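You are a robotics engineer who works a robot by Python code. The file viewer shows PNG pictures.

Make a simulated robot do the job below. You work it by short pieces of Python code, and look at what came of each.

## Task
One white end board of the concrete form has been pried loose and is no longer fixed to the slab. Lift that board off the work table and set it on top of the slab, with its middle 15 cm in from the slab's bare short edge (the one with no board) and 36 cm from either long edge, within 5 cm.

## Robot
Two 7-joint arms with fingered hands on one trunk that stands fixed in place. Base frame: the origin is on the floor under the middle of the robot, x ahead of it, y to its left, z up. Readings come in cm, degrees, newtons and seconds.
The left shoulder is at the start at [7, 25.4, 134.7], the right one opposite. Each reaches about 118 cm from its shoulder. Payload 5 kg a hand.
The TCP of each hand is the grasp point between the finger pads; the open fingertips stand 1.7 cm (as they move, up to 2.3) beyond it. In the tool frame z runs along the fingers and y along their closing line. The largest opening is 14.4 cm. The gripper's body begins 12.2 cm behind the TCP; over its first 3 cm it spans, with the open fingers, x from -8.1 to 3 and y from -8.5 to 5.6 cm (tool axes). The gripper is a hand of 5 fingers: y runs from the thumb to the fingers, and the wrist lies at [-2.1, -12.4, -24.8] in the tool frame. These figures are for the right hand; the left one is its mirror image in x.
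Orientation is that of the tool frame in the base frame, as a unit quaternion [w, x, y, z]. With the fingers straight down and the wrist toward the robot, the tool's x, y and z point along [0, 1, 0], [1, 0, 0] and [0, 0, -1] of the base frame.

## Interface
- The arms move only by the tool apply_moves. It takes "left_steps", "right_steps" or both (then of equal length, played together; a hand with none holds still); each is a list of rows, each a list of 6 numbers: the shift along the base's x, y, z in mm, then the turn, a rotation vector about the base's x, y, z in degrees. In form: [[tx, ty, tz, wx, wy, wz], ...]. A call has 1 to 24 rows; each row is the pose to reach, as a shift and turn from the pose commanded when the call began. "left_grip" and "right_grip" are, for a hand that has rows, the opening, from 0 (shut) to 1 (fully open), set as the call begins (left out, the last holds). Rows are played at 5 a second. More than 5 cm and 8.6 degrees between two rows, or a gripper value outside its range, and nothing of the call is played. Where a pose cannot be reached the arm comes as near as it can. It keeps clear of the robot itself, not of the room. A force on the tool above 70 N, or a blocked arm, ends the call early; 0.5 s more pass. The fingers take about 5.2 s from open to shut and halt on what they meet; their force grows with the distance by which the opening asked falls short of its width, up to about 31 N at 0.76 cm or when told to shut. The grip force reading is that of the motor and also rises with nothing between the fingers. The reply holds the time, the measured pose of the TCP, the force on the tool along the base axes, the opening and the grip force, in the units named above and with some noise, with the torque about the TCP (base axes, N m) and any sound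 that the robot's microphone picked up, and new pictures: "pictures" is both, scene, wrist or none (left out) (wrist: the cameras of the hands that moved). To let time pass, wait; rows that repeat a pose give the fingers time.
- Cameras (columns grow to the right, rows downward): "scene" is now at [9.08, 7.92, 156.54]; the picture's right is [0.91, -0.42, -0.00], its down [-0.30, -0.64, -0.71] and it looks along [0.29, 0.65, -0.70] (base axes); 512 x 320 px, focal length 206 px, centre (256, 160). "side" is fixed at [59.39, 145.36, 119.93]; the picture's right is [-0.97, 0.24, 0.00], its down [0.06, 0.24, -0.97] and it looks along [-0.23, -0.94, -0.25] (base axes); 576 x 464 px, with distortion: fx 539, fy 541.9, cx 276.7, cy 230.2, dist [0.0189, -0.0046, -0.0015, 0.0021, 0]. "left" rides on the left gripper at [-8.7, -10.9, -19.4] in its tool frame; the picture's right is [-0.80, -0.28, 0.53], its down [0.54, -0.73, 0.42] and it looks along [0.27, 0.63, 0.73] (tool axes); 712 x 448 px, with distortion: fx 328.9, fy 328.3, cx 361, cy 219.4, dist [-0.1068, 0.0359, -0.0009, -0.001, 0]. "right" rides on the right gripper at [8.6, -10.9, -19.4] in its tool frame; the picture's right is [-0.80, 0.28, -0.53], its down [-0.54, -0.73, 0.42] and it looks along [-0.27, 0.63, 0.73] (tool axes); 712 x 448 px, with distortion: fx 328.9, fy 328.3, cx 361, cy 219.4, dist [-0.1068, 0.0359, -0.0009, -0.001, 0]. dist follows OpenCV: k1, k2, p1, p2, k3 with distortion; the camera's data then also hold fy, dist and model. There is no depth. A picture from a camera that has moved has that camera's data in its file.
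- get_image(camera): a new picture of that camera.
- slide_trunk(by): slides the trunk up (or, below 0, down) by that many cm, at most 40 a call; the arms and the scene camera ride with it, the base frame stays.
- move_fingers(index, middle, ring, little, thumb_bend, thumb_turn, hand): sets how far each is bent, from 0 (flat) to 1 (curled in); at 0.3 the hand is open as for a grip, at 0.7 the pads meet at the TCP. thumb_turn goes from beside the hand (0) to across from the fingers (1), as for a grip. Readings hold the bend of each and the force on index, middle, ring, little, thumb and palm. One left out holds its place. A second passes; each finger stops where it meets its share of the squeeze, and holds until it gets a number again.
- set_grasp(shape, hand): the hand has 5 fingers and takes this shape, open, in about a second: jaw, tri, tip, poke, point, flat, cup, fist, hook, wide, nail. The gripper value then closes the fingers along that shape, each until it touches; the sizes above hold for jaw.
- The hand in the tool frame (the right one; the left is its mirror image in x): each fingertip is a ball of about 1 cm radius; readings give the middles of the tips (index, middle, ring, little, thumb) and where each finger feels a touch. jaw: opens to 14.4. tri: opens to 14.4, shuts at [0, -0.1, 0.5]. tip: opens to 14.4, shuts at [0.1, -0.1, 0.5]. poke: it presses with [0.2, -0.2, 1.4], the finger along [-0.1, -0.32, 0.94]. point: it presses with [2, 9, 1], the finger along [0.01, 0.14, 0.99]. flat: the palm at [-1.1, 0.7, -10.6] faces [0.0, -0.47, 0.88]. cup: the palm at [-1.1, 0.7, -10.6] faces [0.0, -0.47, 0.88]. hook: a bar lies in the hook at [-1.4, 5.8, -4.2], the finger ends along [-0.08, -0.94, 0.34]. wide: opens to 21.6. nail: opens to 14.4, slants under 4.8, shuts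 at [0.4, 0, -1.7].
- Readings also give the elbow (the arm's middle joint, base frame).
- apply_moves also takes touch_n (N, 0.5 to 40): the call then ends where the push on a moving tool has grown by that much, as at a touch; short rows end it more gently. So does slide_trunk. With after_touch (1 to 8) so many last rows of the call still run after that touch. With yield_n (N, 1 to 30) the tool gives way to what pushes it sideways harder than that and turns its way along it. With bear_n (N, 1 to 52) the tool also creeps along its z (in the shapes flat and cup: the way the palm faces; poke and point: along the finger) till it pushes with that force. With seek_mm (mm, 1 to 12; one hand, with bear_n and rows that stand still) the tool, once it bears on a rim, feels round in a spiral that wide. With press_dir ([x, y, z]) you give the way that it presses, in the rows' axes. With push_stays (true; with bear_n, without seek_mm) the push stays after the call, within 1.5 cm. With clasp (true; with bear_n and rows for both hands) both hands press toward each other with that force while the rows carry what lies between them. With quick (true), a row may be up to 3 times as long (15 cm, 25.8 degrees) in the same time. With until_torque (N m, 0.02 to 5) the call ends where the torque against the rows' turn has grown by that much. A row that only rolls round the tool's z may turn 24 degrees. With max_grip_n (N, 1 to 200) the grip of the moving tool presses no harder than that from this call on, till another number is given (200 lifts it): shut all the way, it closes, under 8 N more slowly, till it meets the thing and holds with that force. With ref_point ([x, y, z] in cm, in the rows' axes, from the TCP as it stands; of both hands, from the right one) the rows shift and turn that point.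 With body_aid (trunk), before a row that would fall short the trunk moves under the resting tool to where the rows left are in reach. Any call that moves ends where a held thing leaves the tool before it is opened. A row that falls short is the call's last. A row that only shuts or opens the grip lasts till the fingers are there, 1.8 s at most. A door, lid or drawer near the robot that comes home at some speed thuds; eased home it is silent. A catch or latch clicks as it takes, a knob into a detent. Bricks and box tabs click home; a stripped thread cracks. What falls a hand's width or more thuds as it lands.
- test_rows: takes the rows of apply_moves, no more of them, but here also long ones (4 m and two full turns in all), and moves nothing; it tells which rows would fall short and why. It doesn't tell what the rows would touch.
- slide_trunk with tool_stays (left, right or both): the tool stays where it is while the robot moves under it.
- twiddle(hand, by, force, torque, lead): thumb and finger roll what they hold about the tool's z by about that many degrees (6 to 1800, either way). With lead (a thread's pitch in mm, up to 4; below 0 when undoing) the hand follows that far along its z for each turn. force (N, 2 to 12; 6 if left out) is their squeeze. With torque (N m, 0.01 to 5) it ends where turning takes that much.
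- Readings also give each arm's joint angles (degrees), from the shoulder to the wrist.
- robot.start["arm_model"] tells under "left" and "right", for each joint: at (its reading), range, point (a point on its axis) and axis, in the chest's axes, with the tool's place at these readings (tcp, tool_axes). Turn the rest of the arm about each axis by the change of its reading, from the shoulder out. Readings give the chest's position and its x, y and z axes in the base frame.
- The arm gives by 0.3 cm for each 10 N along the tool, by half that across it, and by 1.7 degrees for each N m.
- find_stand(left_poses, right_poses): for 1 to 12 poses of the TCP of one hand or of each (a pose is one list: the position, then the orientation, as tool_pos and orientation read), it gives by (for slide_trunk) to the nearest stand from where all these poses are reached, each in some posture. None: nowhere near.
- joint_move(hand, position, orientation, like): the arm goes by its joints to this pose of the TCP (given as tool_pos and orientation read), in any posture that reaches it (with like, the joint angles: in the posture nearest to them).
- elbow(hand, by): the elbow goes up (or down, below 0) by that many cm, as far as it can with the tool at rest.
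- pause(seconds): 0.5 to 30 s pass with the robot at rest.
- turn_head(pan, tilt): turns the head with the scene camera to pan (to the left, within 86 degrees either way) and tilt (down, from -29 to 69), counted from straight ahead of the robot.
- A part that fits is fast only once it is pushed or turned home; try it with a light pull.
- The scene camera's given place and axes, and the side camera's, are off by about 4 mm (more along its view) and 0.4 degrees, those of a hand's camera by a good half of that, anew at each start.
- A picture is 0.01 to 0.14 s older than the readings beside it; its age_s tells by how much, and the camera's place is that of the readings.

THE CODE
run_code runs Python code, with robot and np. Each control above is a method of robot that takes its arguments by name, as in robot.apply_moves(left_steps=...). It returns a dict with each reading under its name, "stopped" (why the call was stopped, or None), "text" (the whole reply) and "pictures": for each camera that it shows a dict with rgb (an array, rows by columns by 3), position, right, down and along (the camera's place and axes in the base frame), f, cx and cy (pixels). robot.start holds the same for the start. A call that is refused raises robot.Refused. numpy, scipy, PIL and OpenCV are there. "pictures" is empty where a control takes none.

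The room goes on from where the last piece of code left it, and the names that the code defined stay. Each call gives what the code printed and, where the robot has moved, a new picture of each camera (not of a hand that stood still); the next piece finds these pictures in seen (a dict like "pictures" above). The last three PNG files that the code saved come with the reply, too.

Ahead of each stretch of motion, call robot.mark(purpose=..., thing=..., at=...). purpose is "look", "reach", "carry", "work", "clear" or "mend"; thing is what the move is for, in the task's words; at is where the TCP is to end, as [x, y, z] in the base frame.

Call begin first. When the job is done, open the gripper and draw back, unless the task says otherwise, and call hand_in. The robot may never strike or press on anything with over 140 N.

Request:
begin()

```text
The code runs in /workdir/runs/start0.
time: 0.0
left_tool_pos: [42.77, 65.98, 103.36]
left_orientation: [0.0, 0.707, 0.707, -0.001]
left_wrist_force: [0.8, -0.4, 0.4]
left_wrist_torque: [-0.01, 0.01, 0.02]
left_width: 14.36
left_grasp_force: 0.1
left_shape: jaw
left_bend: [0.3, 0.3, 0.3, 0.3, 0.3, 0.97]
left_finger forces: [0.0, 0.0, 0.1, 0.1, 0.0, 0.0]
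left_fingertips: [[-0.89, 8.12, 0.55], [1.55, 8.19, 0.64], [3.88, 8.29, 0.01], [6.05, 8.05, -2.66], [-0.01, -8.3, 0.32]]
left_joint angles: [-28.3, 44.0, 56.1, 124.0, 66.5, -86.8, -6.2]
left_elbow: [-6.1, 59.98, 105.93]
right_tool_pos: [74.46, 8.47, 105.68]
right_orientation: [0.0, 0.707, 0.707, 0.0]
right_wrist_force: [-0.5, -1.0, 0.1]
right_wrist_torque: [0.02, 0.01, 0.0]
right_width: 14.35
right_grasp_force: 0.0
right_shape: jaw
right_bend: [0.3, 0.3, 0.3, 0.3, 0.3, 0.97]
right_finger forces: [0.0, 0.1, 0.1, 0.0, 0.1, 0.0]
right_fingertips: [[0.94, 8.06, 0.44], [-1.64, 8.19, 0.53], [-3.91, 8.26, -0.05], [-6.03, 8.07, -2.6], [0.05, -8.33, 0.23]]
right_joint angles: [94.2, 17.1, -99.7, 100.5, -125.3, 78.4, -90.1]
right_elbow: [52.7, -35.95, 137.32]
trunk travel left (down, up): [-44.5, 49.5]
chest position: [0.5, 0.33, 134.72]
chest axes: [[1.0, -0.0002, -0.0041], [0.0002, 1.0, -0.0026], [0.0041, 0.0026, 1.0]]
head pan, tilt: [65.4, 44.6]
at 0 s; pictures: scene, right, left, side
```

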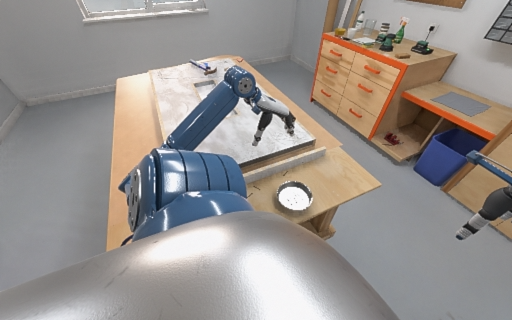

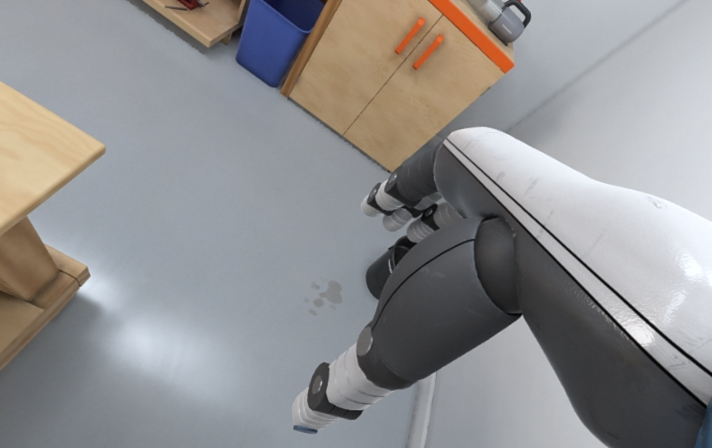

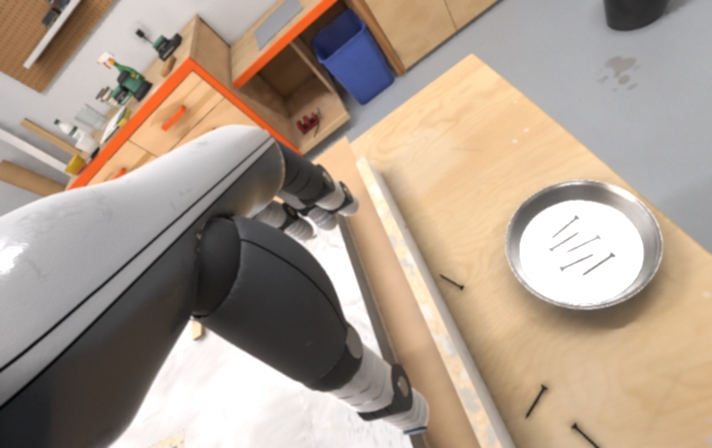

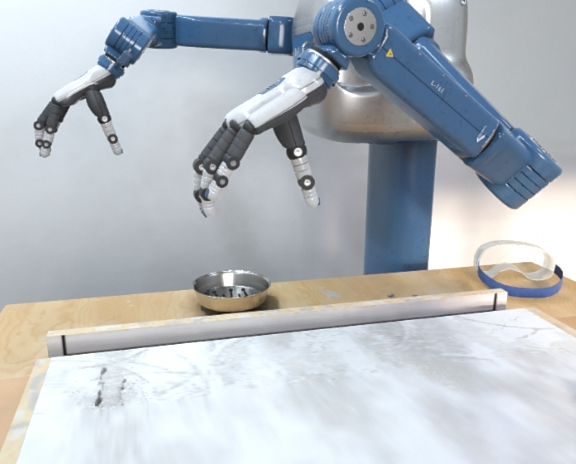

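```python
from PIL import Image
import cv2
P=robot.start['pictures']
for k,v in P.items():
    print(k,{a:(b if a!='rgb' else b.shape) for a,b in v.items()})
def save(p,name,s=3,box=None):
    im=Image.fromarray(p['rgb'])
    if box: im=im.crop(box)
    im=im.resize((int(im.width*s),int(im.height*s)),Image.LANCZOS)
    im.save(name)
save(P['scene'],'scene.png',3)
save(P['side'],'side.png',2.5)
save(P['left'],'left.png',2)
print(robot.start.keys())
print(robot.start['arm_model'])
```

```text
scene {'position': array([  9.08,   7.92, 156.54]), 'right': array([ 0.9093, -0.4161, -0.0026]), 'down': array([-0.2951, -0.6403, -0.7092]), 'along': array([ 0.2934,  0.6457, -0.705 ]), 'f': 205.9, 'cx': 256.0, 'cy': 160.0, 'age_s': 0.046, 'rgb': (320, 512, 3)}
right {'position': array([ 63.41,  17.19, 124.96]), 'right': array([ 0.2846, -0.7957,  0.5346]), 'down': array([-0.727 , -0.5426, -0.4208]), 'along': array([ 0.625 , -0.2689, -0.7329]), 'f': 328.9, 'cx': 361.0, 'cy': 219.4, 'fy': 328.3, 'dist': array([-0.1068,  0.0359, -0.0009, -0.001 ,  0.    ]), 'model': 'radial', 'age_s': 0.045, 'rgb': (448, 712, 3)}
left {'position': array([ 31.89,  57.36, 122.85]), 'right': array([-0.2851, -0.7969, -0.5325]), 'down': array([-0.726 ,  0.5423, -0.4228]), 'along': array([ 0.6258,  0.2661, -0.7332]), 'f': 328.9, 'cx': 361.0, 'cy': 219.4, 'fy': 328.3, 'dist': array([-0.1068,  0.0359, -0.0009, -0.001 ,  0.    ]), 'model': 'radial', 'age_s': 0.05, 'rgb': (448, 712, 3)}
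side {'position': array([ 59.39, 145.36, 119.93]), 'right': array([-0.9719,  0.2355,  0.    ]), 'down': array([ 0.0592,  0.2444, -0.9679]), 'along': array([-0.2279, -0.9407, -0.2514]), 'f': 539.0, 'cx': 276.7, 'cy': 230.2, 'fy': 541.9, 'dist': array([ 0.0189, -0.0046, -0.0015,  0.0021,  0.    ]), 'model': 'radial', 'age_s': 0.023, 'rgb': (464, 576, 3)}
dict_keys(['stopped', 'text', 'time', 'left_tool_pos', 'left_orientation', 'left_wrist_force', 'left_wrist_torque', 'left_width', 'left_grasp_force', 'left_shape', 'left_bend', 'left_finger forces', 'left_fingertips', 'left_joint angles', 'left_elbow', 'right_tool_pos', 'right_orientation', 'right_wrist_force', 'right_wrist_torque', 'right_width', 'right_grasp_force', 'right_shape', 'right_bend', 'right_finger forces', 'right_fingertips', 'right_joint angles', 'right_elbow', 'trunk travel left (down, up)', 'chest position', 'chest axes', 'head pan, tilt', 'pictures', 'arm_model'])
{'left': {'at': [-28.33, 44.04, 56.06, 123.98, 66.47, -86.76, -6.16], 'range': [[-66.0, 170.0], [-23.0, 147.0], [-147.0, 147.0], [2.0, 144.0], [-164.0, 164.0], [-115.0, 115.0], [-172.0, 172.0]], 'point': [[6.45, 16.81, 0.12], [6.45, 25.02, 0.14], [1.69, 34.8, -8.74], [-6.71, 59.72, -28.59], [5.18, 64.37, -22.22], [29.35, 67.44, -5.82], [32.69, 67.46, -10.19]], 'axis': [[0.0, -1.0, -0.0026], [0.8822, 0.0013, -0.4709], [0.3386, -0.6968, 0.6324], [0.5491, -0.3995, -0.7341], [-0.8229, -0.1046, -0.5585], [0.085, -0.9945, 0.061], [-0.6074, -0.0032, 0.7944]], 'slides': [False, False, False, False, False, False, False], 'tcp': [41.95, 65.41, -30.56], 'tool_axes': [[0.0003, 1.0, 0.0042], [1.0, -0.0003, 0.007], [0.007, 0.0042, -1.0]]}, 'right': {'at': [94.18, 17.11, -99.72, 100.54, -125.32, 78.43, -90.05], 'range': [[-66.0, 170.0], [-23.0, 147.0], [-147.0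, 147.0], [2.0, 144.0], [-164.0, 164.0], [-115.0, 115.0], [-172.0, 172.0]], 'point': [[6.45, -17.52, 0.02], [6.45, -25.73, 0.0], [19.82, -29.86, 1.02], [52.1, -36.19, 2.9], [57.29, -23.05, 0.93], [60.9, 5.75, -3.61], [64.24, 5.76, -7.98]], 'axis': [[0.0, -1.0, -0.0026], [0.077, 0.0026, -0.997], [0.9529, -0.2944, 0.0728], [-0.0263, 0.1588, 0.987], [0.1228, 0.9803, -0.1545], [-0.7943, 0.0038, -0.6075], [0.6075, 0.0033, -0.7943]], 'slides': [False, False, False, False, False, False, False], 'tcp': [73.5, 7.98, -28.33], 'tool_axes': [[0.0002, 1.0, 0.0044], [1.0, -0.0002, 0.0071], [0.0071, 0.0043, -1.0]]}}
at 0 s; pictures: scene.png, side.png, left.png
```

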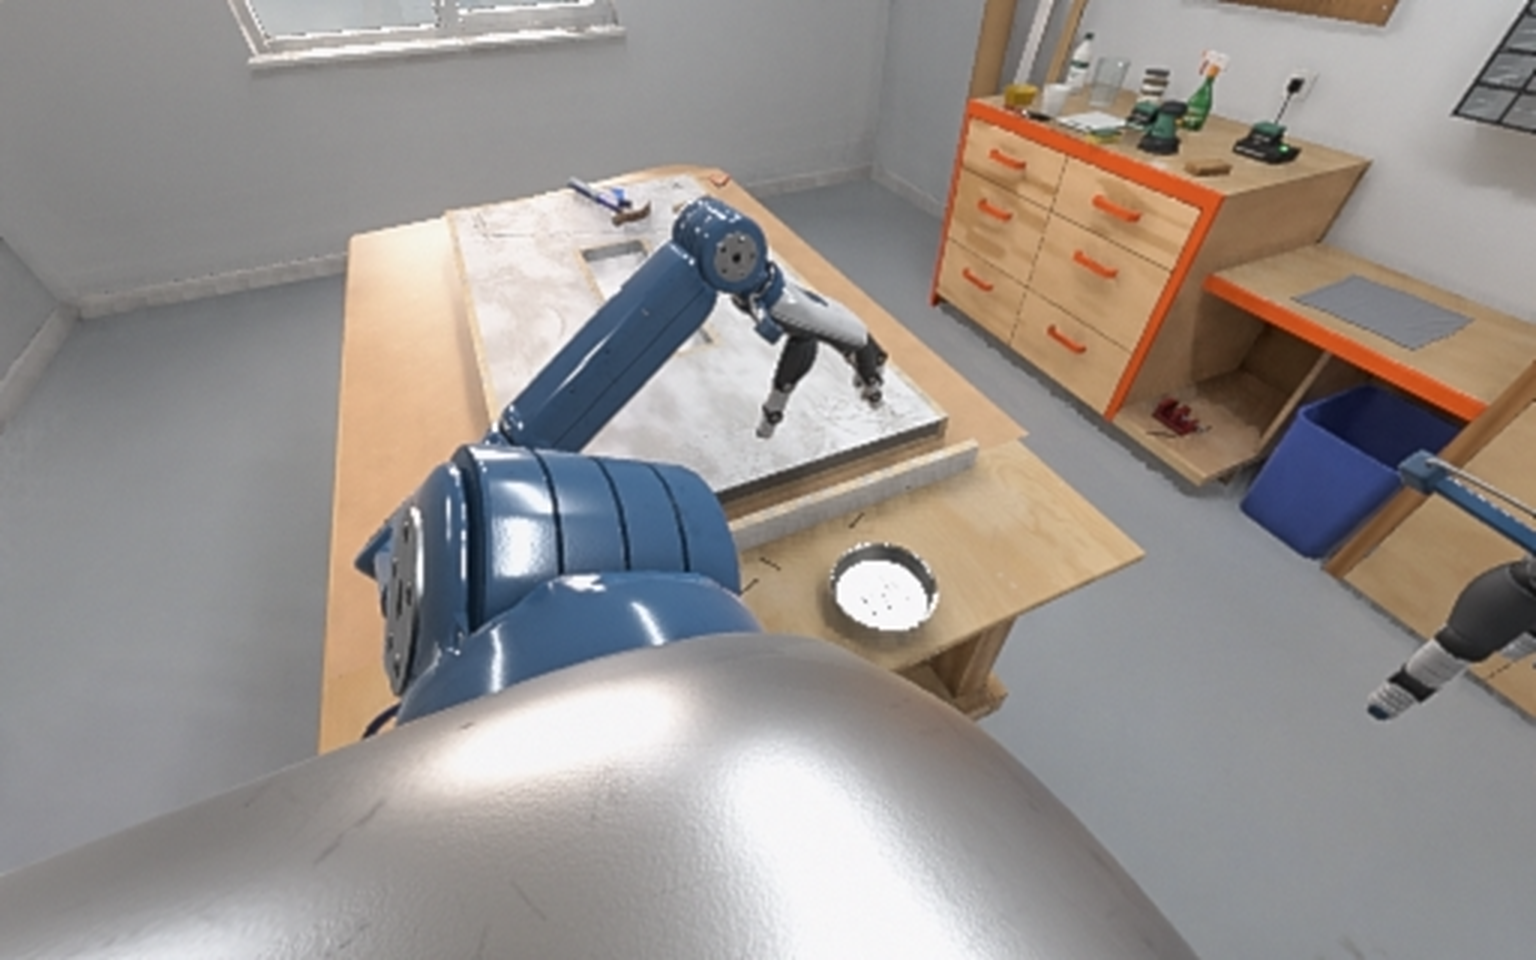

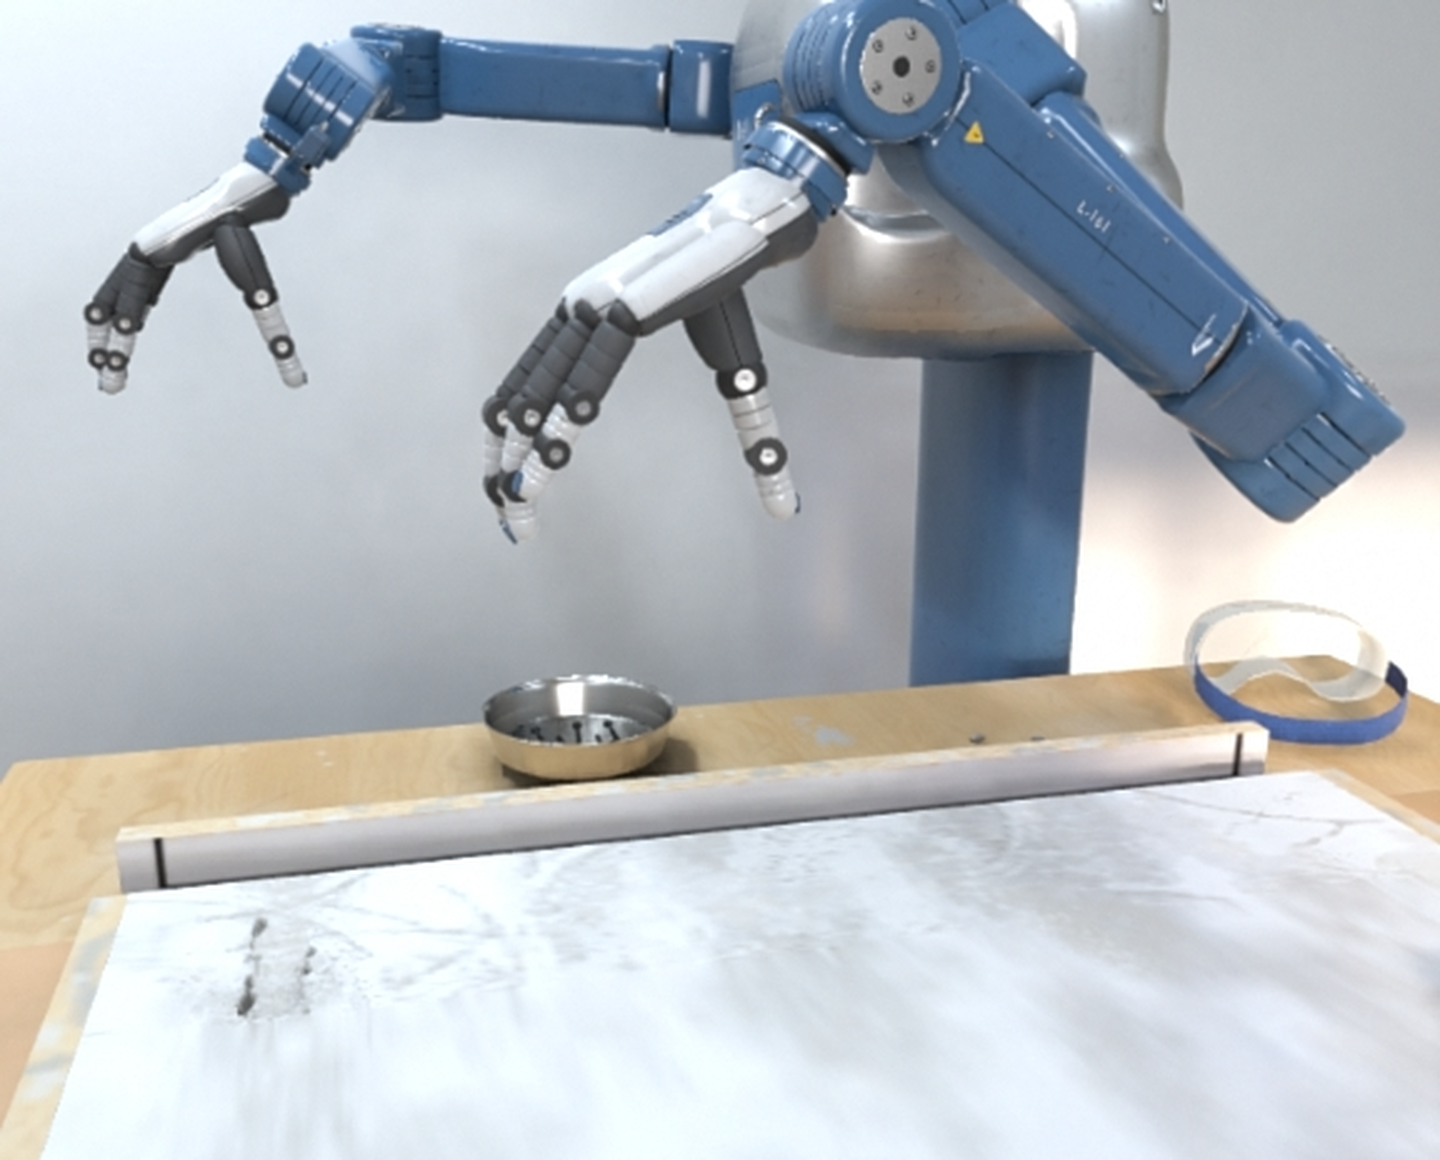

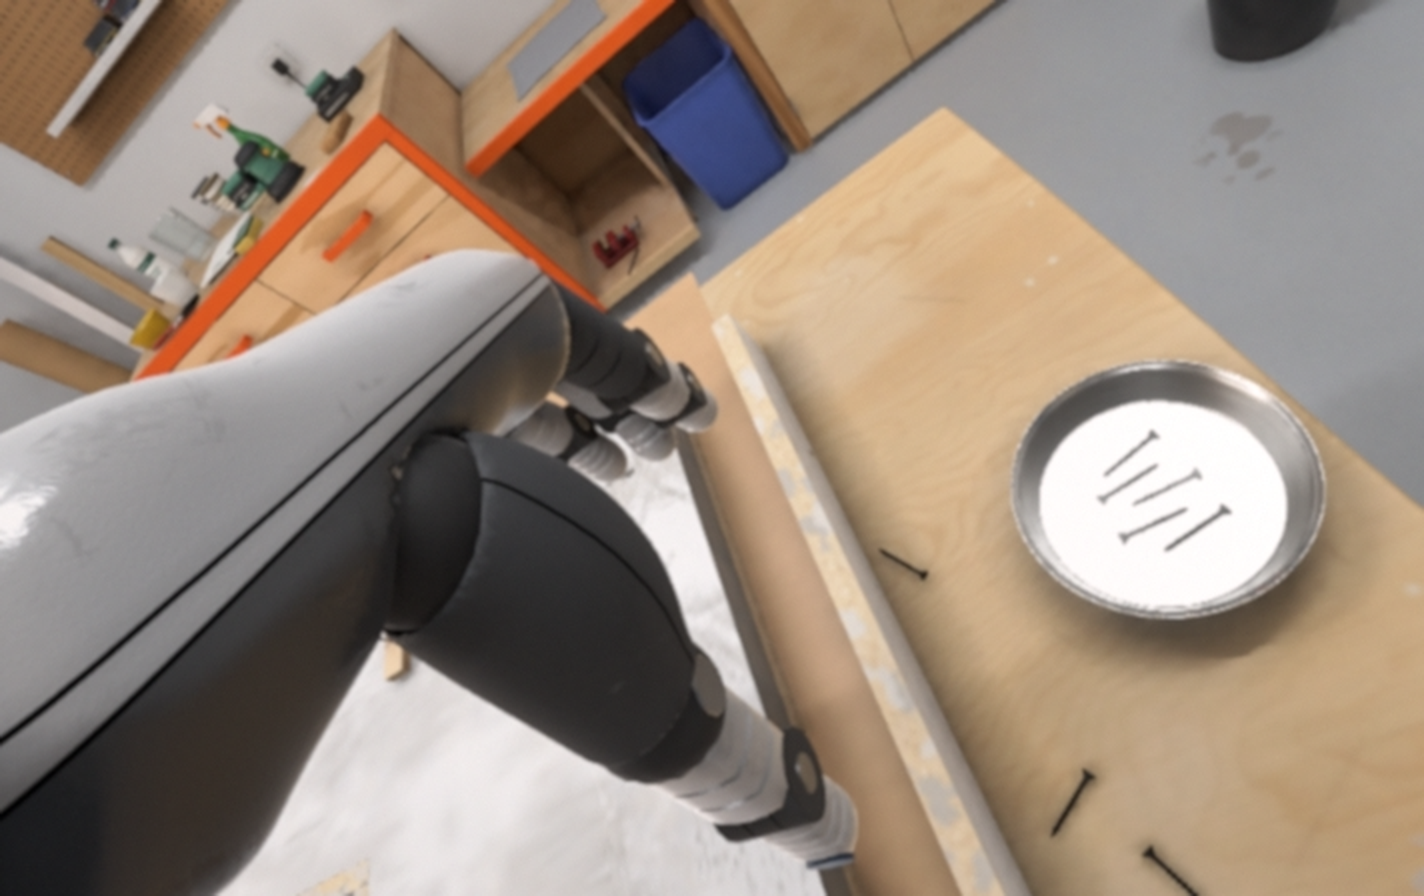

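```python
def ray(p,u,v):
    K=np.array([[p['f'],0,p['cx']],[0,p.get('fy',p['f']),p['cy']],[0,0,1.]])
    d=p.get('dist',np.zeros(5))
    x,y=cv2.undistortPoints(np.array([[[u,v]]],float),K,np.array(d,float))[0,0]
    r=x*p['right']+y*p['down']+p['along']
    return np.array(p['position'],float),r/np.linalg.norm(r)
def proj(p,X):
    X=np.atleast_2d(np.array(X,float))
    R=np.array([p['right'],p['down'],p['along']])
    c=(X-p['position'])@R.T
    K=np.array([[p['f'],0,p['cx']],[0,p.get('fy',p['f']),p['cy']],[0,0,1.]])
    d=np.array(p.get('dist',np.zeros(5)),float)
    return cv2.projectPoints(c,np.zeros(3),np.zeros(3),K,d)[0][:,0]
def tri(*obs):
    A=np.zeros((3,3));b=np.zeros(3);rs=[]
    for p,u,v in obs:
        o,r=ray(p,u,v);M=np.eye(3)-np.outer(r,r);A+=M;b+=M@o;rs.append((o,M))
    X=np.linalg.solve(A,b)
    return X.round(2),[round(float(np.linalg.norm(M@(X-o))),2) for o,M in rs]
def onz(p,u,v,z):
    o,r=ray(p,u,v);return (o+r*(z-o[2])/r[2]).round(2)
from PIL import ImageDraw
def crop(p,box,s,name=None,step=10):
    im=Image.fromarray(p['rgb']).crop(box)
    im=im.resize((im.width*s,im.height*s),Image.BICUBIC)
    d=ImageDraw.Draw(im)
    for u in range((box[0]//step+1)*step,box[2],step):
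        x=(u-box[0]+.5)*s; d.line([x,0,x,8],fill='red'); d.text((x+2,8),str(u),fill='red')
    for v in range((box[1]//step+1)*step,box[3],step):
        y=(v-box[1]+.5)*s; d.line([0,y,8,y],fill='red'); d.text((10,y-5),str(v),fill='red')
    if name: im.save(name)
    return im
crop(P['scene'],(230,120,390,220),9,'a.png')
a=crop(P['side'],(0,290,110,400),7); b=crop(P['side'],(466,250,576,360),7)
im=Image.new('RGB',(a.width*2,a.height)); im.paste(a,(0,0)); im.paste(b,(a.width,0)); im.save('b.png')
crop(P['left'],(300,40,500,260),5,'c.png')
```

```text
at 0 s; pictures: a.png, b.png, c.png
```

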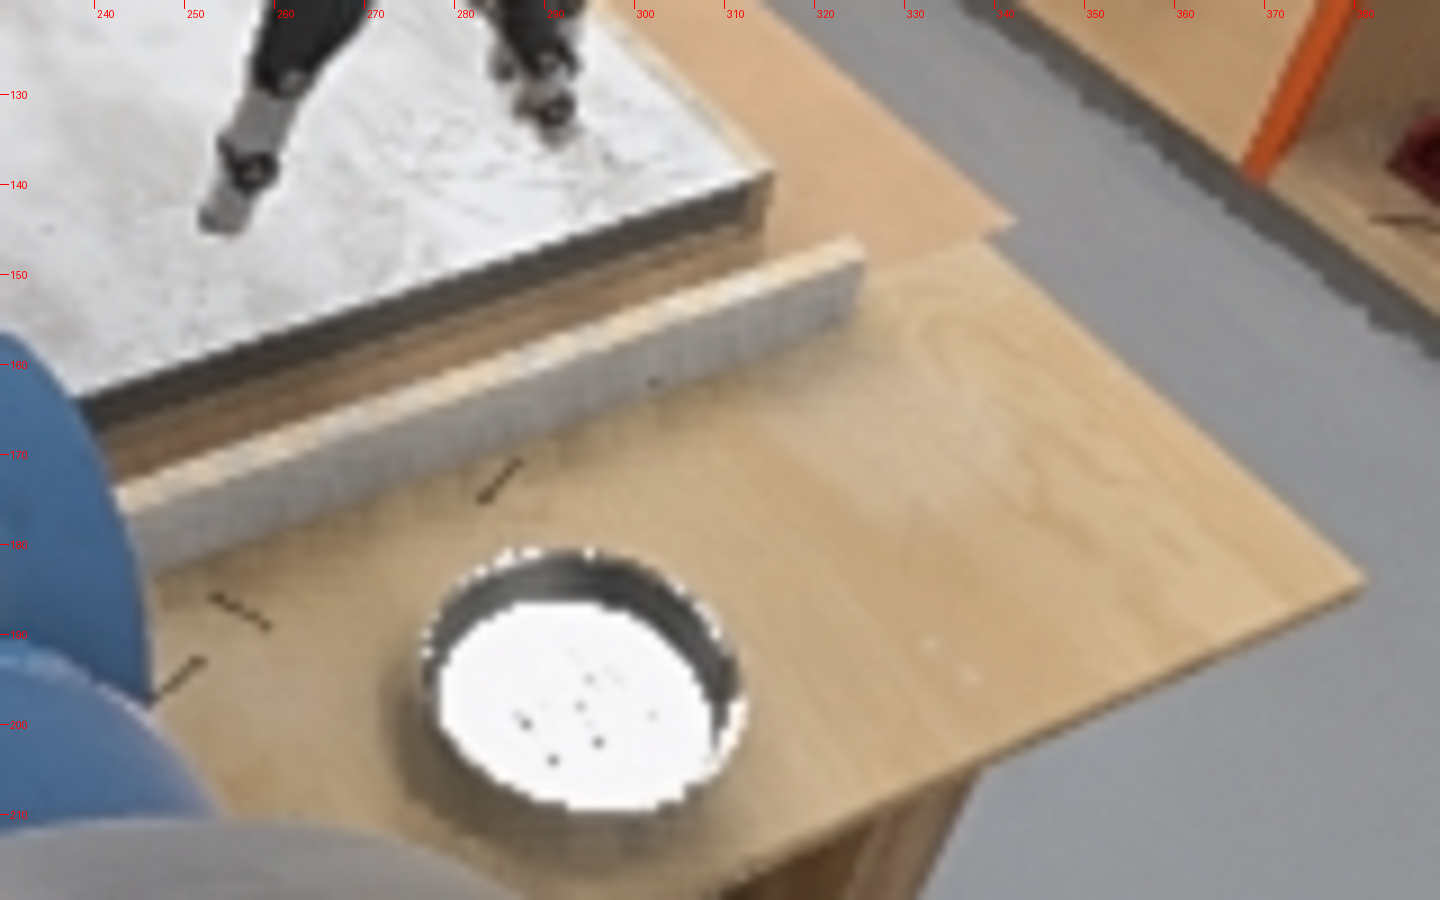

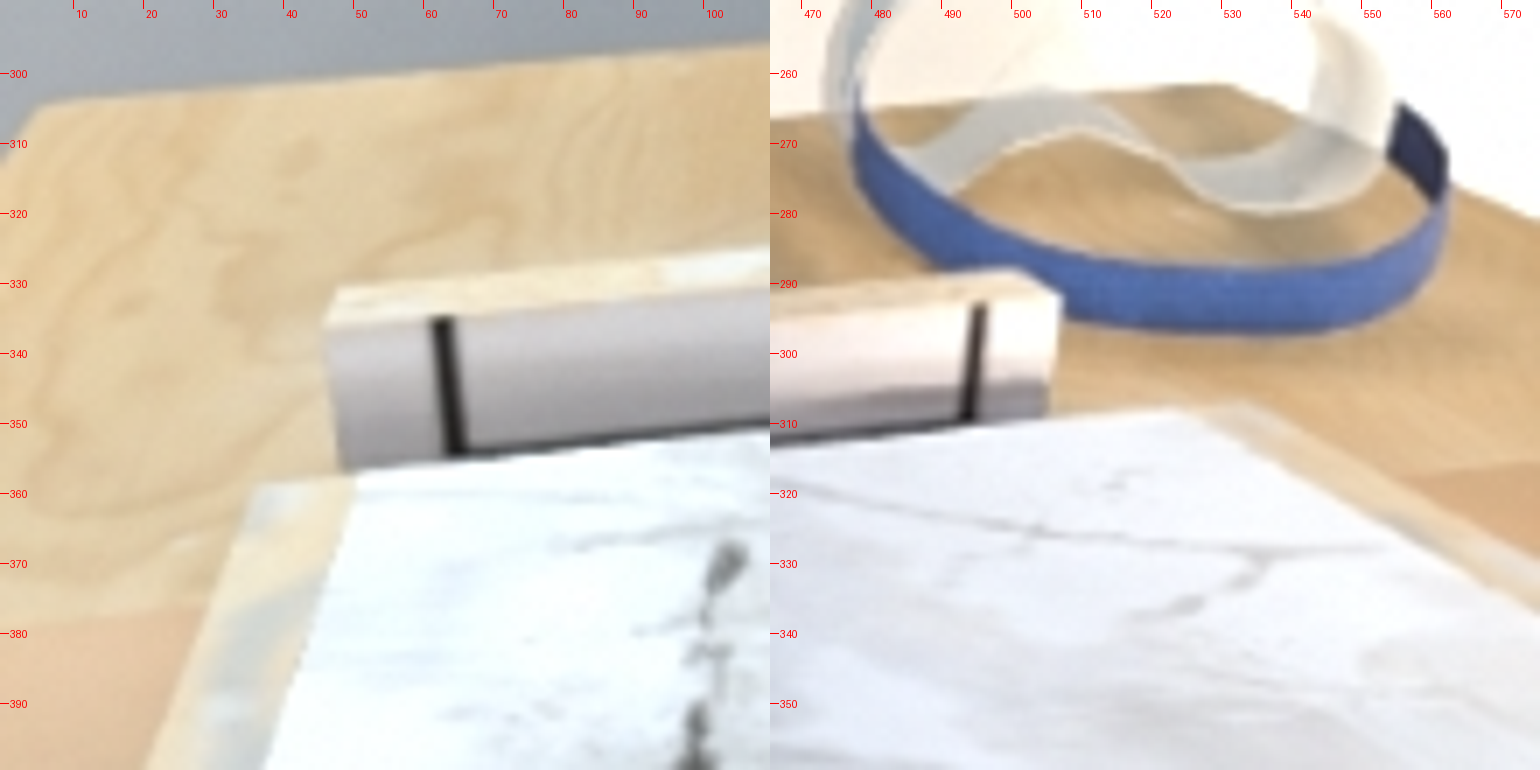

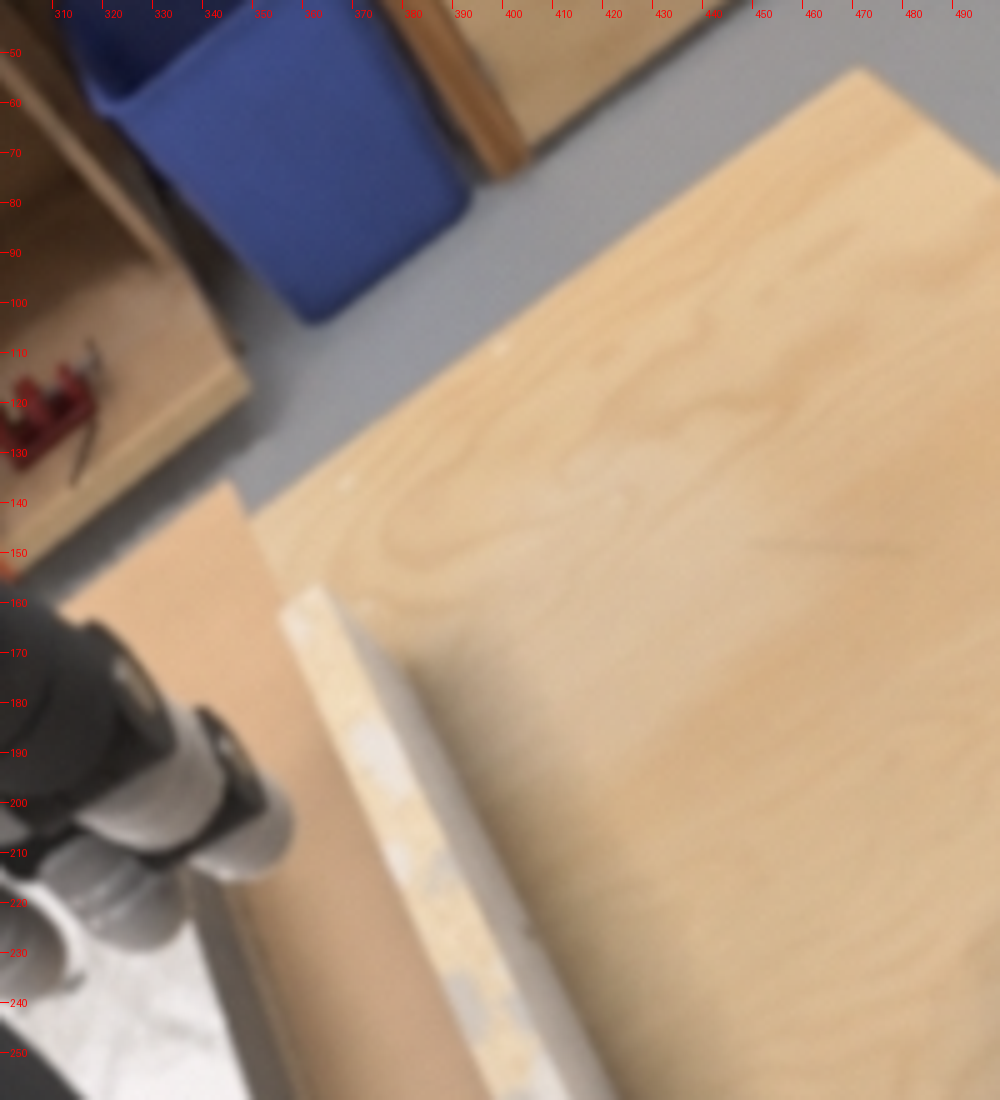

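```python
S,D,L,Rr=P['scene'],P['side'],P['left'],P['right']
print('table corner',tri((S,381.3,183.5),(D,4.5,304.8),(L,471.5,52.5),(Rr,105,146)))
print('board top far outer',tri((S,325.8,148),(D,47.8,330.6),(L,363.5,155.7)))
print('board top far inner',tri((S,323.8,145.7),(D,45.7,336.2),(L,355.3,162)))
print('board bottom far outer',tri((S,324.3,154.8),(L,380,172)))
print('side board corner',tri((S,315.5,138.3),(D,35.8,358.7)))
print('slab corner',tri((S,312.5,139.2),(D,50.4,357.2)))
print('paper corner',tri((S,342.5,144),(L,345.5,135.3)))
print('screw',tri((S,283,175),(L,462,287)))
print('screw',tri((S,253.2,185.7),(L,544.5,386.5)),tri((S,259.5,189.3),(L,544.5,386.5)))
for z in (80,81,82,83):
    print(z,'board',onz(D,47.8,330.6,z),onz(D,45.7,336.2,z),onz(D,501,288,z),onz(D,507.5,291.7,z))
    print('  slab',onz(D,50.4,357.2,z),onz(D,524,308,z),onz(D,37,399,z),onz(D,575,337.5,z))
```

```text
table corner (array([87.44, 38.93, 80.11]), [0.4, 0.09, 0.24, 0.51])
board top far outer (array([75.13, 65.96, 85.63]), [0.17, 0.15, 0.21])
board top far inner (array([75.18, 67.79, 85.62]), [0.19, 0.2, 0.16])
board bottom far outer (array([75.85, 66.07, 79.94]), [0.24, 0.24])
side board corner (array([75.16, 74.65, 85.52]), [0.01, 0.01])
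slab corner (array([73.29, 74.72, 85.51]), [0.04, 0.04])
paper corner (array([91.19, 69.14, 79.94]), [0.05, 0.05])
screw (array([48.66, 63.05, 79.89]), [0.03, 0.03])
screw (array([32.84, 60.52, 82.93]), [1.18, 1.18]) (array([34.31, 60.22, 79.7 ]), [0.23, 0.23])
80 board [77.52 53.09 80.  ] [77.51 55.33 80.  ] [-10.89  53.29  80.  ] [-10.84  55.46  80.  ]
  slab [75.57 63.34 80.  ] [-8.45 63.6  80.  ] [75.45 75.32 80.  ] [-8.29 76.41 80.  ]
81 board [77.07 55.4  81.  ] [77.06 57.58 81.  ] [-9.13 55.59 81.  ] [-9.08 57.71 81.  ]
  slab [75.17 65.39 81.  ] [-6.75 65.65 81.  ] [75.05 77.08 81.  ] [-6.6  78.14 81.  ]
82 board [76.62 57.72 82.  ] [76.6  59.84 82.  ] [-7.37 57.9  82.  ] [-7.32 59.96 82.  ]
  slab [74.76 67.45 82.  ] [-5.05 67.7  82.  ] [74.65 78.83 82.  ] [-4.9  79.87 82.  ]
83 board [76.16 60.03 83.  ] [76.15 62.09 83.  ] [-5.61 60.2  83.  ] [-5.56 62.21 83.  ]
  slab [74.36 69.5  83.  ] [-3.35 69.74 83.  ] [74.25 80.59 83.  ] [-3.21 81.59 83.  ]
at 0 s; pictures: none, as the robot has not moved
```

```python
for z in (85.5,85.7):
    print(z,'board',onz(D,47.8,330.6,z),onz(D,45.7,336.2,z),onz(D,501,288,z),onz(D,507.5,291.7,z))
    print('  slab',onz(D,50.4,357.2,z),onz(D,524,308,z),onz(D,37,399,z),onz(D,575,337.5,z))
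    print('  L board',onz(L,363.5,155.7,z),onz(L,355.3,162,z),onz(L,480,447,z),onz(L,502,447,z), 'slab',onz(L,338,222,z),onz(L,412,447,z))
    print('  S',onz(S,243,177,z),onz(S,242,174,z),onz(S,238,164,z), 'left long edge',onz(S,163,140,z),onz(S,149,72,z))
    print('  cutout',onz(S,237,114,z),onz(S,194,83,z),onz(S,214,80,z),onz(L,198,335,z),onz(L,183,432,z))
print('bowl',onz(S,294,196,84),onz(L,585,245,84))
print('goggles',onz(D,530,297,80),onz(D,562,280,80))
crop(L,(100,240,560,448),3,'a.png',20)
crop(S,(130,40,330,170),7,'b.png')
crop(D,(0,240,576,464),3,'c.png',20)
```

```text
85.5 board [75.03 65.8  85.5 ] [75.01 67.73 85.5 ] [-1.21 65.97 85.5 ] [-1.17 67.84 85.5 ]
  slab [73.35 74.64 85.5 ] [ 0.9  74.86 85.5 ] [73.24 84.97 85.5 ] [ 1.03 85.91 85.5 ]
  L board [75.51 66.16 85.5 ] [75.46 67.98 85.5 ] [31.31 68.09 85.5 ] [30.67 66.12 85.5 ] slab [66.07 74.78 85.5 ] [33.5  74.94 85.5 ]
  S [28.77 65.53 85.5 ] [29.03 67.4  85.5 ] [29.66 74.12 85.5 ] left long edge [ -0.84 108.15  85.5 ] [ -0.32 209.33  85.5 ]
  cutout [ 44.89 115.48  85.5 ] [ 30.11 171.43  85.5 ] [ 45.94 170.13  85.5 ] [ 62.71 110.51  85.5 ] [ 46.85 114.58  85.5 ]
85.7 board [74.94 66.26 85.7 ] [74.92 68.18 85.7 ] [-0.86 66.43 85.7 ] [-0.82 68.29 85.7 ]
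  slab [73.26 75.05 85.7 ] [ 1.24 75.27 85.7 ] [73.16 85.32 85.7 ] [ 1.37 86.25 85.7 ]
  L board [75.28 66.12 85.7 ] [75.23 67.93 85.7 ] [31.32 68.03 85.7 ] [30.67 66.07 85.7 ] slab [65.89 74.69 85.7 ] [33.49 74.85 85.7 ]
  S [28.72 65.37 85.7 ] [28.98 67.23 85.7 ] [29.6  73.94 85.7 ] left long edge [ -0.81 107.87  85.7 ] [ -0.3  208.76  85.7 ]
  cutout [ 44.79 115.17  85.7 ] [ 30.05 170.97  85.7 ] [ 45.84 169.67  85.7 ] [ 62.54 110.23  85.7 ] [ 46.77 114.28  85.7 ]
bowl [44.9  47.88 84.  ] [44.13 48.59 84.  ]
goggles [-13.31  59.03  80.  ] [-26.63  52.08  80.  ]
at 0 s; pictures: a.png, b.png, c.png
```

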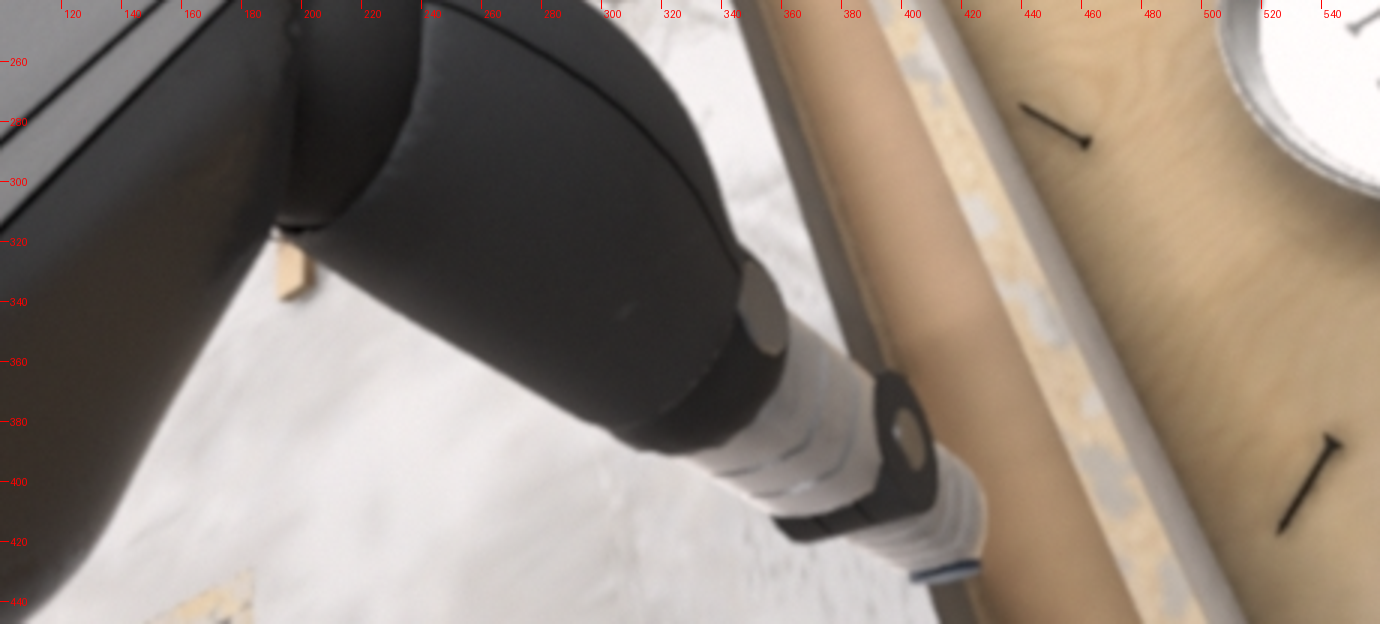

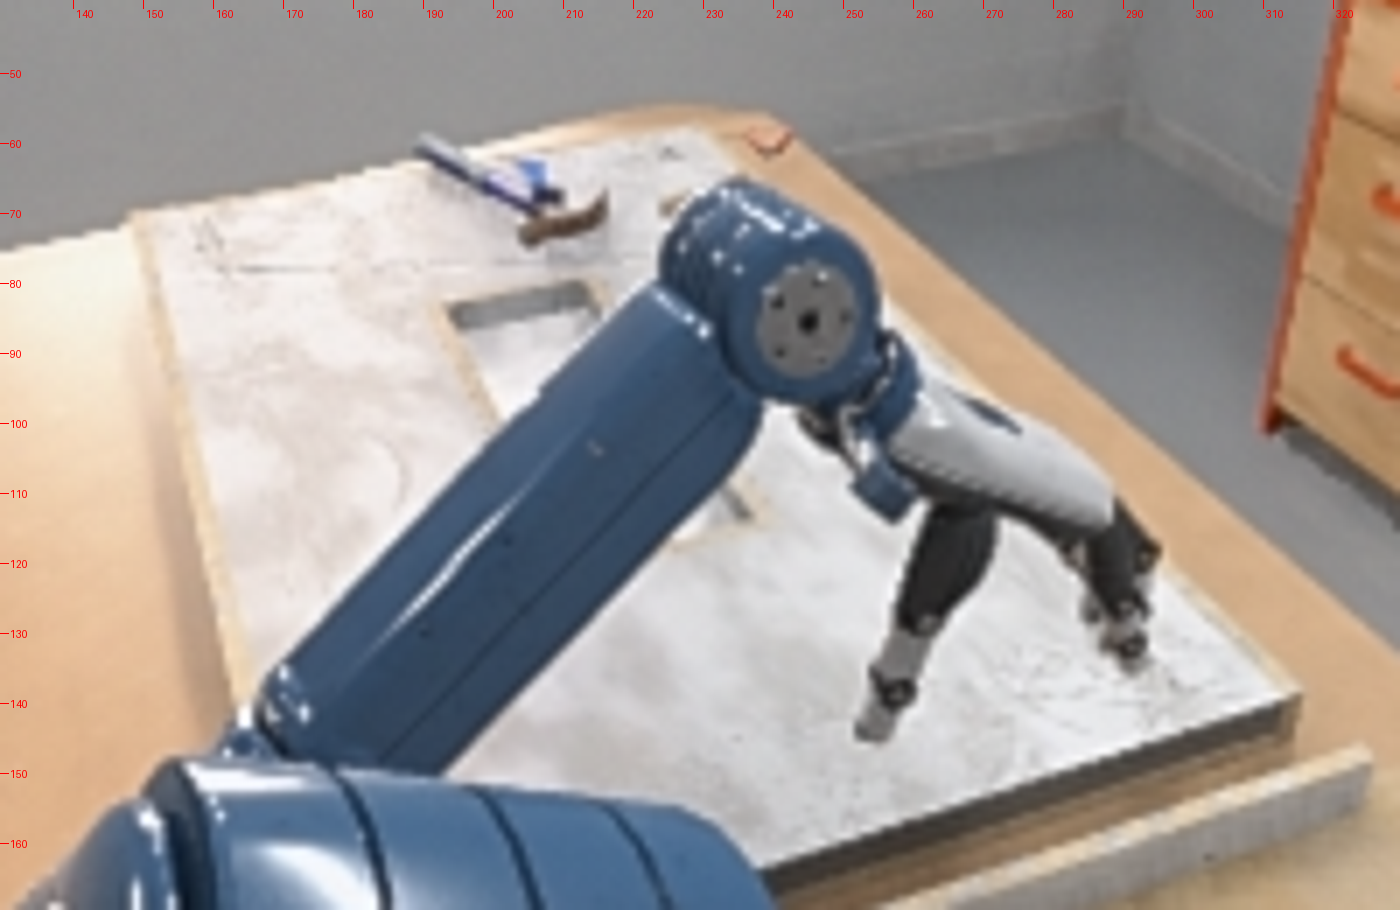

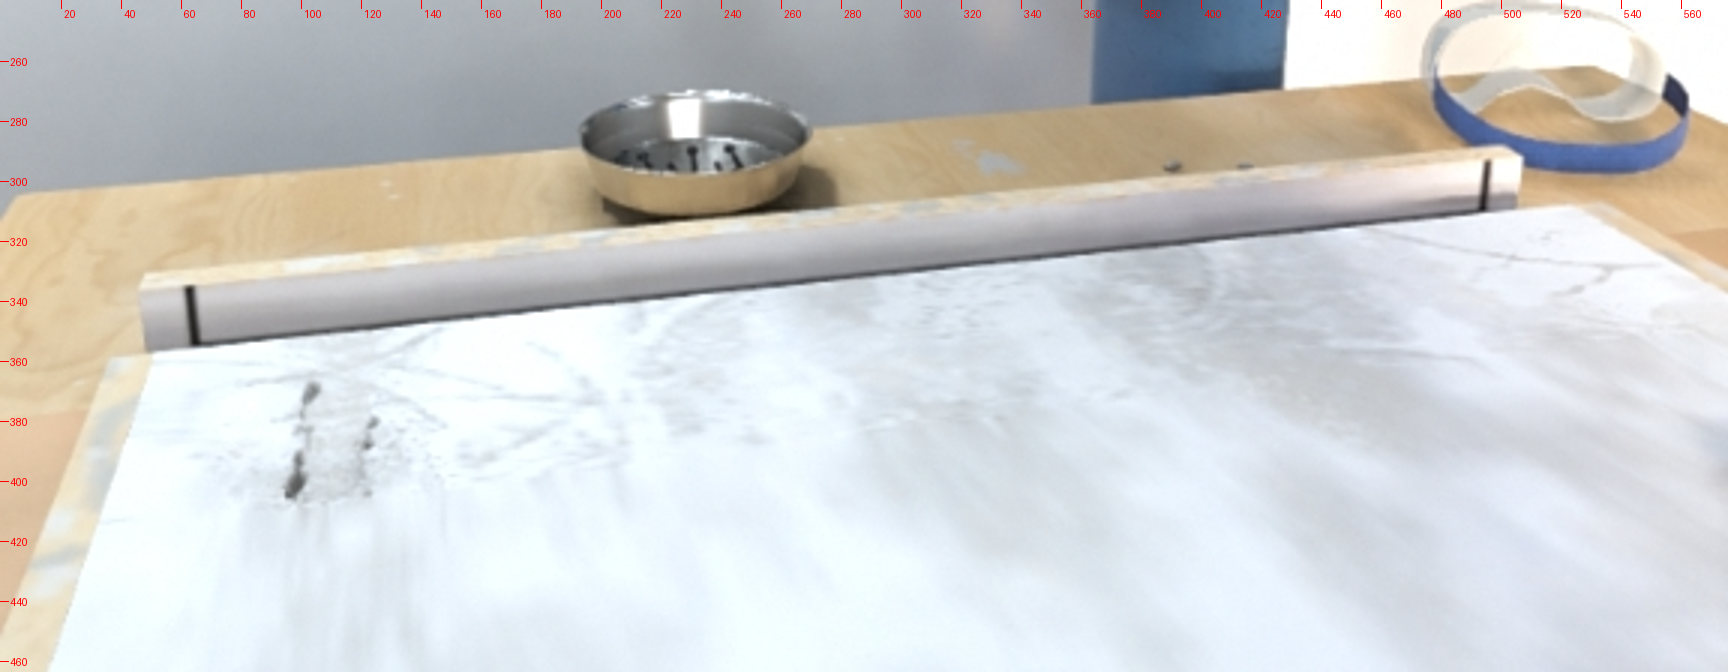

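```python
from scipy.spatial.transform import Rotation as Rot
p0=np.array(robot.start['left_tool_pos'])
pre=np.array([37.3,67.0,90.5])
def ease(n):
    t=np.arange(1,n+1)/n
    return 0.5*t+0.5*(3*t**2-2*t**3)
rows=[list((pre-p0)*10*s)+[0,0,90*s] for s in ease(14)]
print(np.diff([0]+[r[5] for r in rows]).max())
extra=[list((np.array(q)-p0)*10)+[0,0,90] for q in ([37.3,67,83.2],[37.3,67,93],[37.3,89.8,93],[37.3,89.8,88.8],[37.3,89.8,102])]
r=robot.test_rows(left_steps=rows+extra)
print(r)
```

```text
8.002915451895042
{'stopped': None, 'text': 'every row is in reach\nleft fingertips at the last pose, as now bent (base frame): [[38.1, 97.8, 101.7], [35.6, 97.9, 101.6], [33.3, 98.0, 102.2], [31.1, 97.7, 104.8], [37.2, 81.4, 101.9]]', 'every row is in reach': '', 'left fingertips at the last pose, as now bent (base frame)': [[38.1, 97.8, 101.7], [35.6, 97.9, 101.6], [33.3, 98.0, 102.2], [31.1, 97.7, 104.8], [37.2, 81.4, 101.9]], 'pictures': {}}
at 0 s; pictures: scene, side
```

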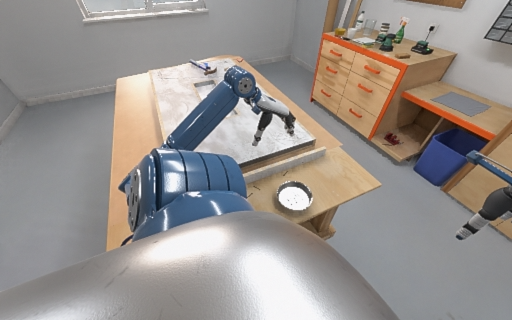

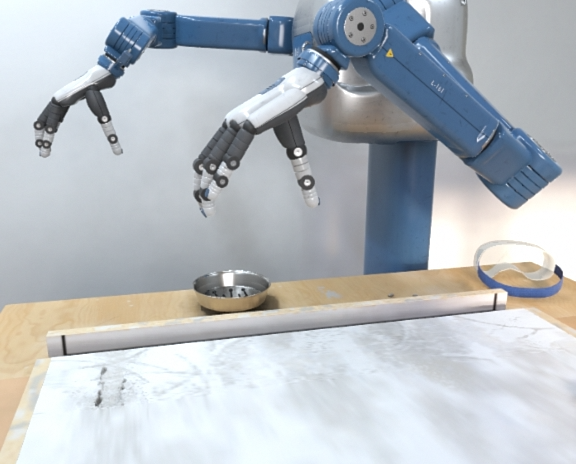

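```python
M=robot.start['arm_model']['left']
C=np.array(robot.start['chest position']);CA=np.array(robot.start['chest axes']).T
def fk(q):
    R=np.eye(3);t=np.zeros(3);pts=[]
    for i in range(7):
        p=np.array(M['point'][i]);a=np.array(M['axis'][i])
        pts.append(C+CA@(R@p+t))
        Ri=Rot.from_rotvec(a*np.radians(q[i]-M['at'][i])).as_matrix()
        t=t+R@(p-Ri@p);R=R@Ri
    return C+CA@(R@np.array(M['tcp'])+t),CA@R@np.array(M['tool_axes']).T,np.array(pts)
q=np.array(M['at']);x0,R0,_=fk(q);print(x0)
def ik(q,x,Rt):
    for _ in range(40):
        a,Ra,_p=fk(q);e=np.r_[x-a,30*Rot.from_matrix(Rt@Ra.T).as_rotvec()]
        J=np.zeros((6,7))
        for i in range(7):
            d=q.copy();d[i]+=.01;b,Rb,_p=fk(d);J[:,i]=np.r_[b-a,30*Rot.from_matrix(Rb@Ra.T).as_rotvec()]/.01
        q=q+.4*np.linalg.pinv(J)@e
    return q
for r_ in rows+extra:
    q=ik(q,x0+np.array(r_[:3])/10,Rot.from_rotvec(np.radians(r_[3:])).as_matrix()@R0)
    print(q.round(0),fk(q)[2][3].round(0))
```

```text
[ 42.337786  65.652154 103.817939]
[-29.  43.  56. 125.  63. -87.  -3.] [ -7.  59. 105.]
[-29.  42.  55. 127.  59. -87.   2.] [ -7.  59. 105.]
[-29.  40.  54. 128.  55. -87.   7.] [ -8.  58. 104.]
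[-29.  39.  53. 130.  49. -88.  13.] [ -8.  57. 103.]
[-28.  37.  51. 131.  43. -89.  20.] [ -8.  56. 102.]
[-28.  35.  49. 133.  36. -91.  27.] [ -8.  55. 101.]
[-27.  34.  47. 133.  30. -93.  33.] [ -8.  54. 100.]
[-26.  32.  44. 134.  23. -96.  40.] [-7. 53. 99.]
[-24.  31.  42. 134.  17. -99.  46.] [-7. 52. 98.]
[ -23.   30.   39.  133.   12. -103.   51.] [-6. 51. 97.]
[ -21.   29.   37.  133.    7. -106.   55.] [-5. 50. 97.]
[ -20.   28.   36.  132.    3. -108.   59.] [-4. 49. 96.]
[ -19.   27.   34.  131.    0. -110.   62.] [-3. 49. 95.]
[ -18.   27.   34.  130.   -2. -112.   65.] [-3. 48. 95.]
[ -21.   23.   30.  125.   -5. -103.   68.] [-5. 45. 94.]
[ -16.   28.   35.  132.   -1. -115.   64.] [-2. 49. 95.]
[-14.  39.  48. 104.   9. -97.  52.] [  1.  57. 101.]
[-15.  37.  46. 102.   7. -93.  54.] [ 0. 55. 99.]
[ -12.   45.   51.  107.   12. -106.   50.] [  3.  60. 104.]
at 0 s; pictures: none, as the robot has not moved
```

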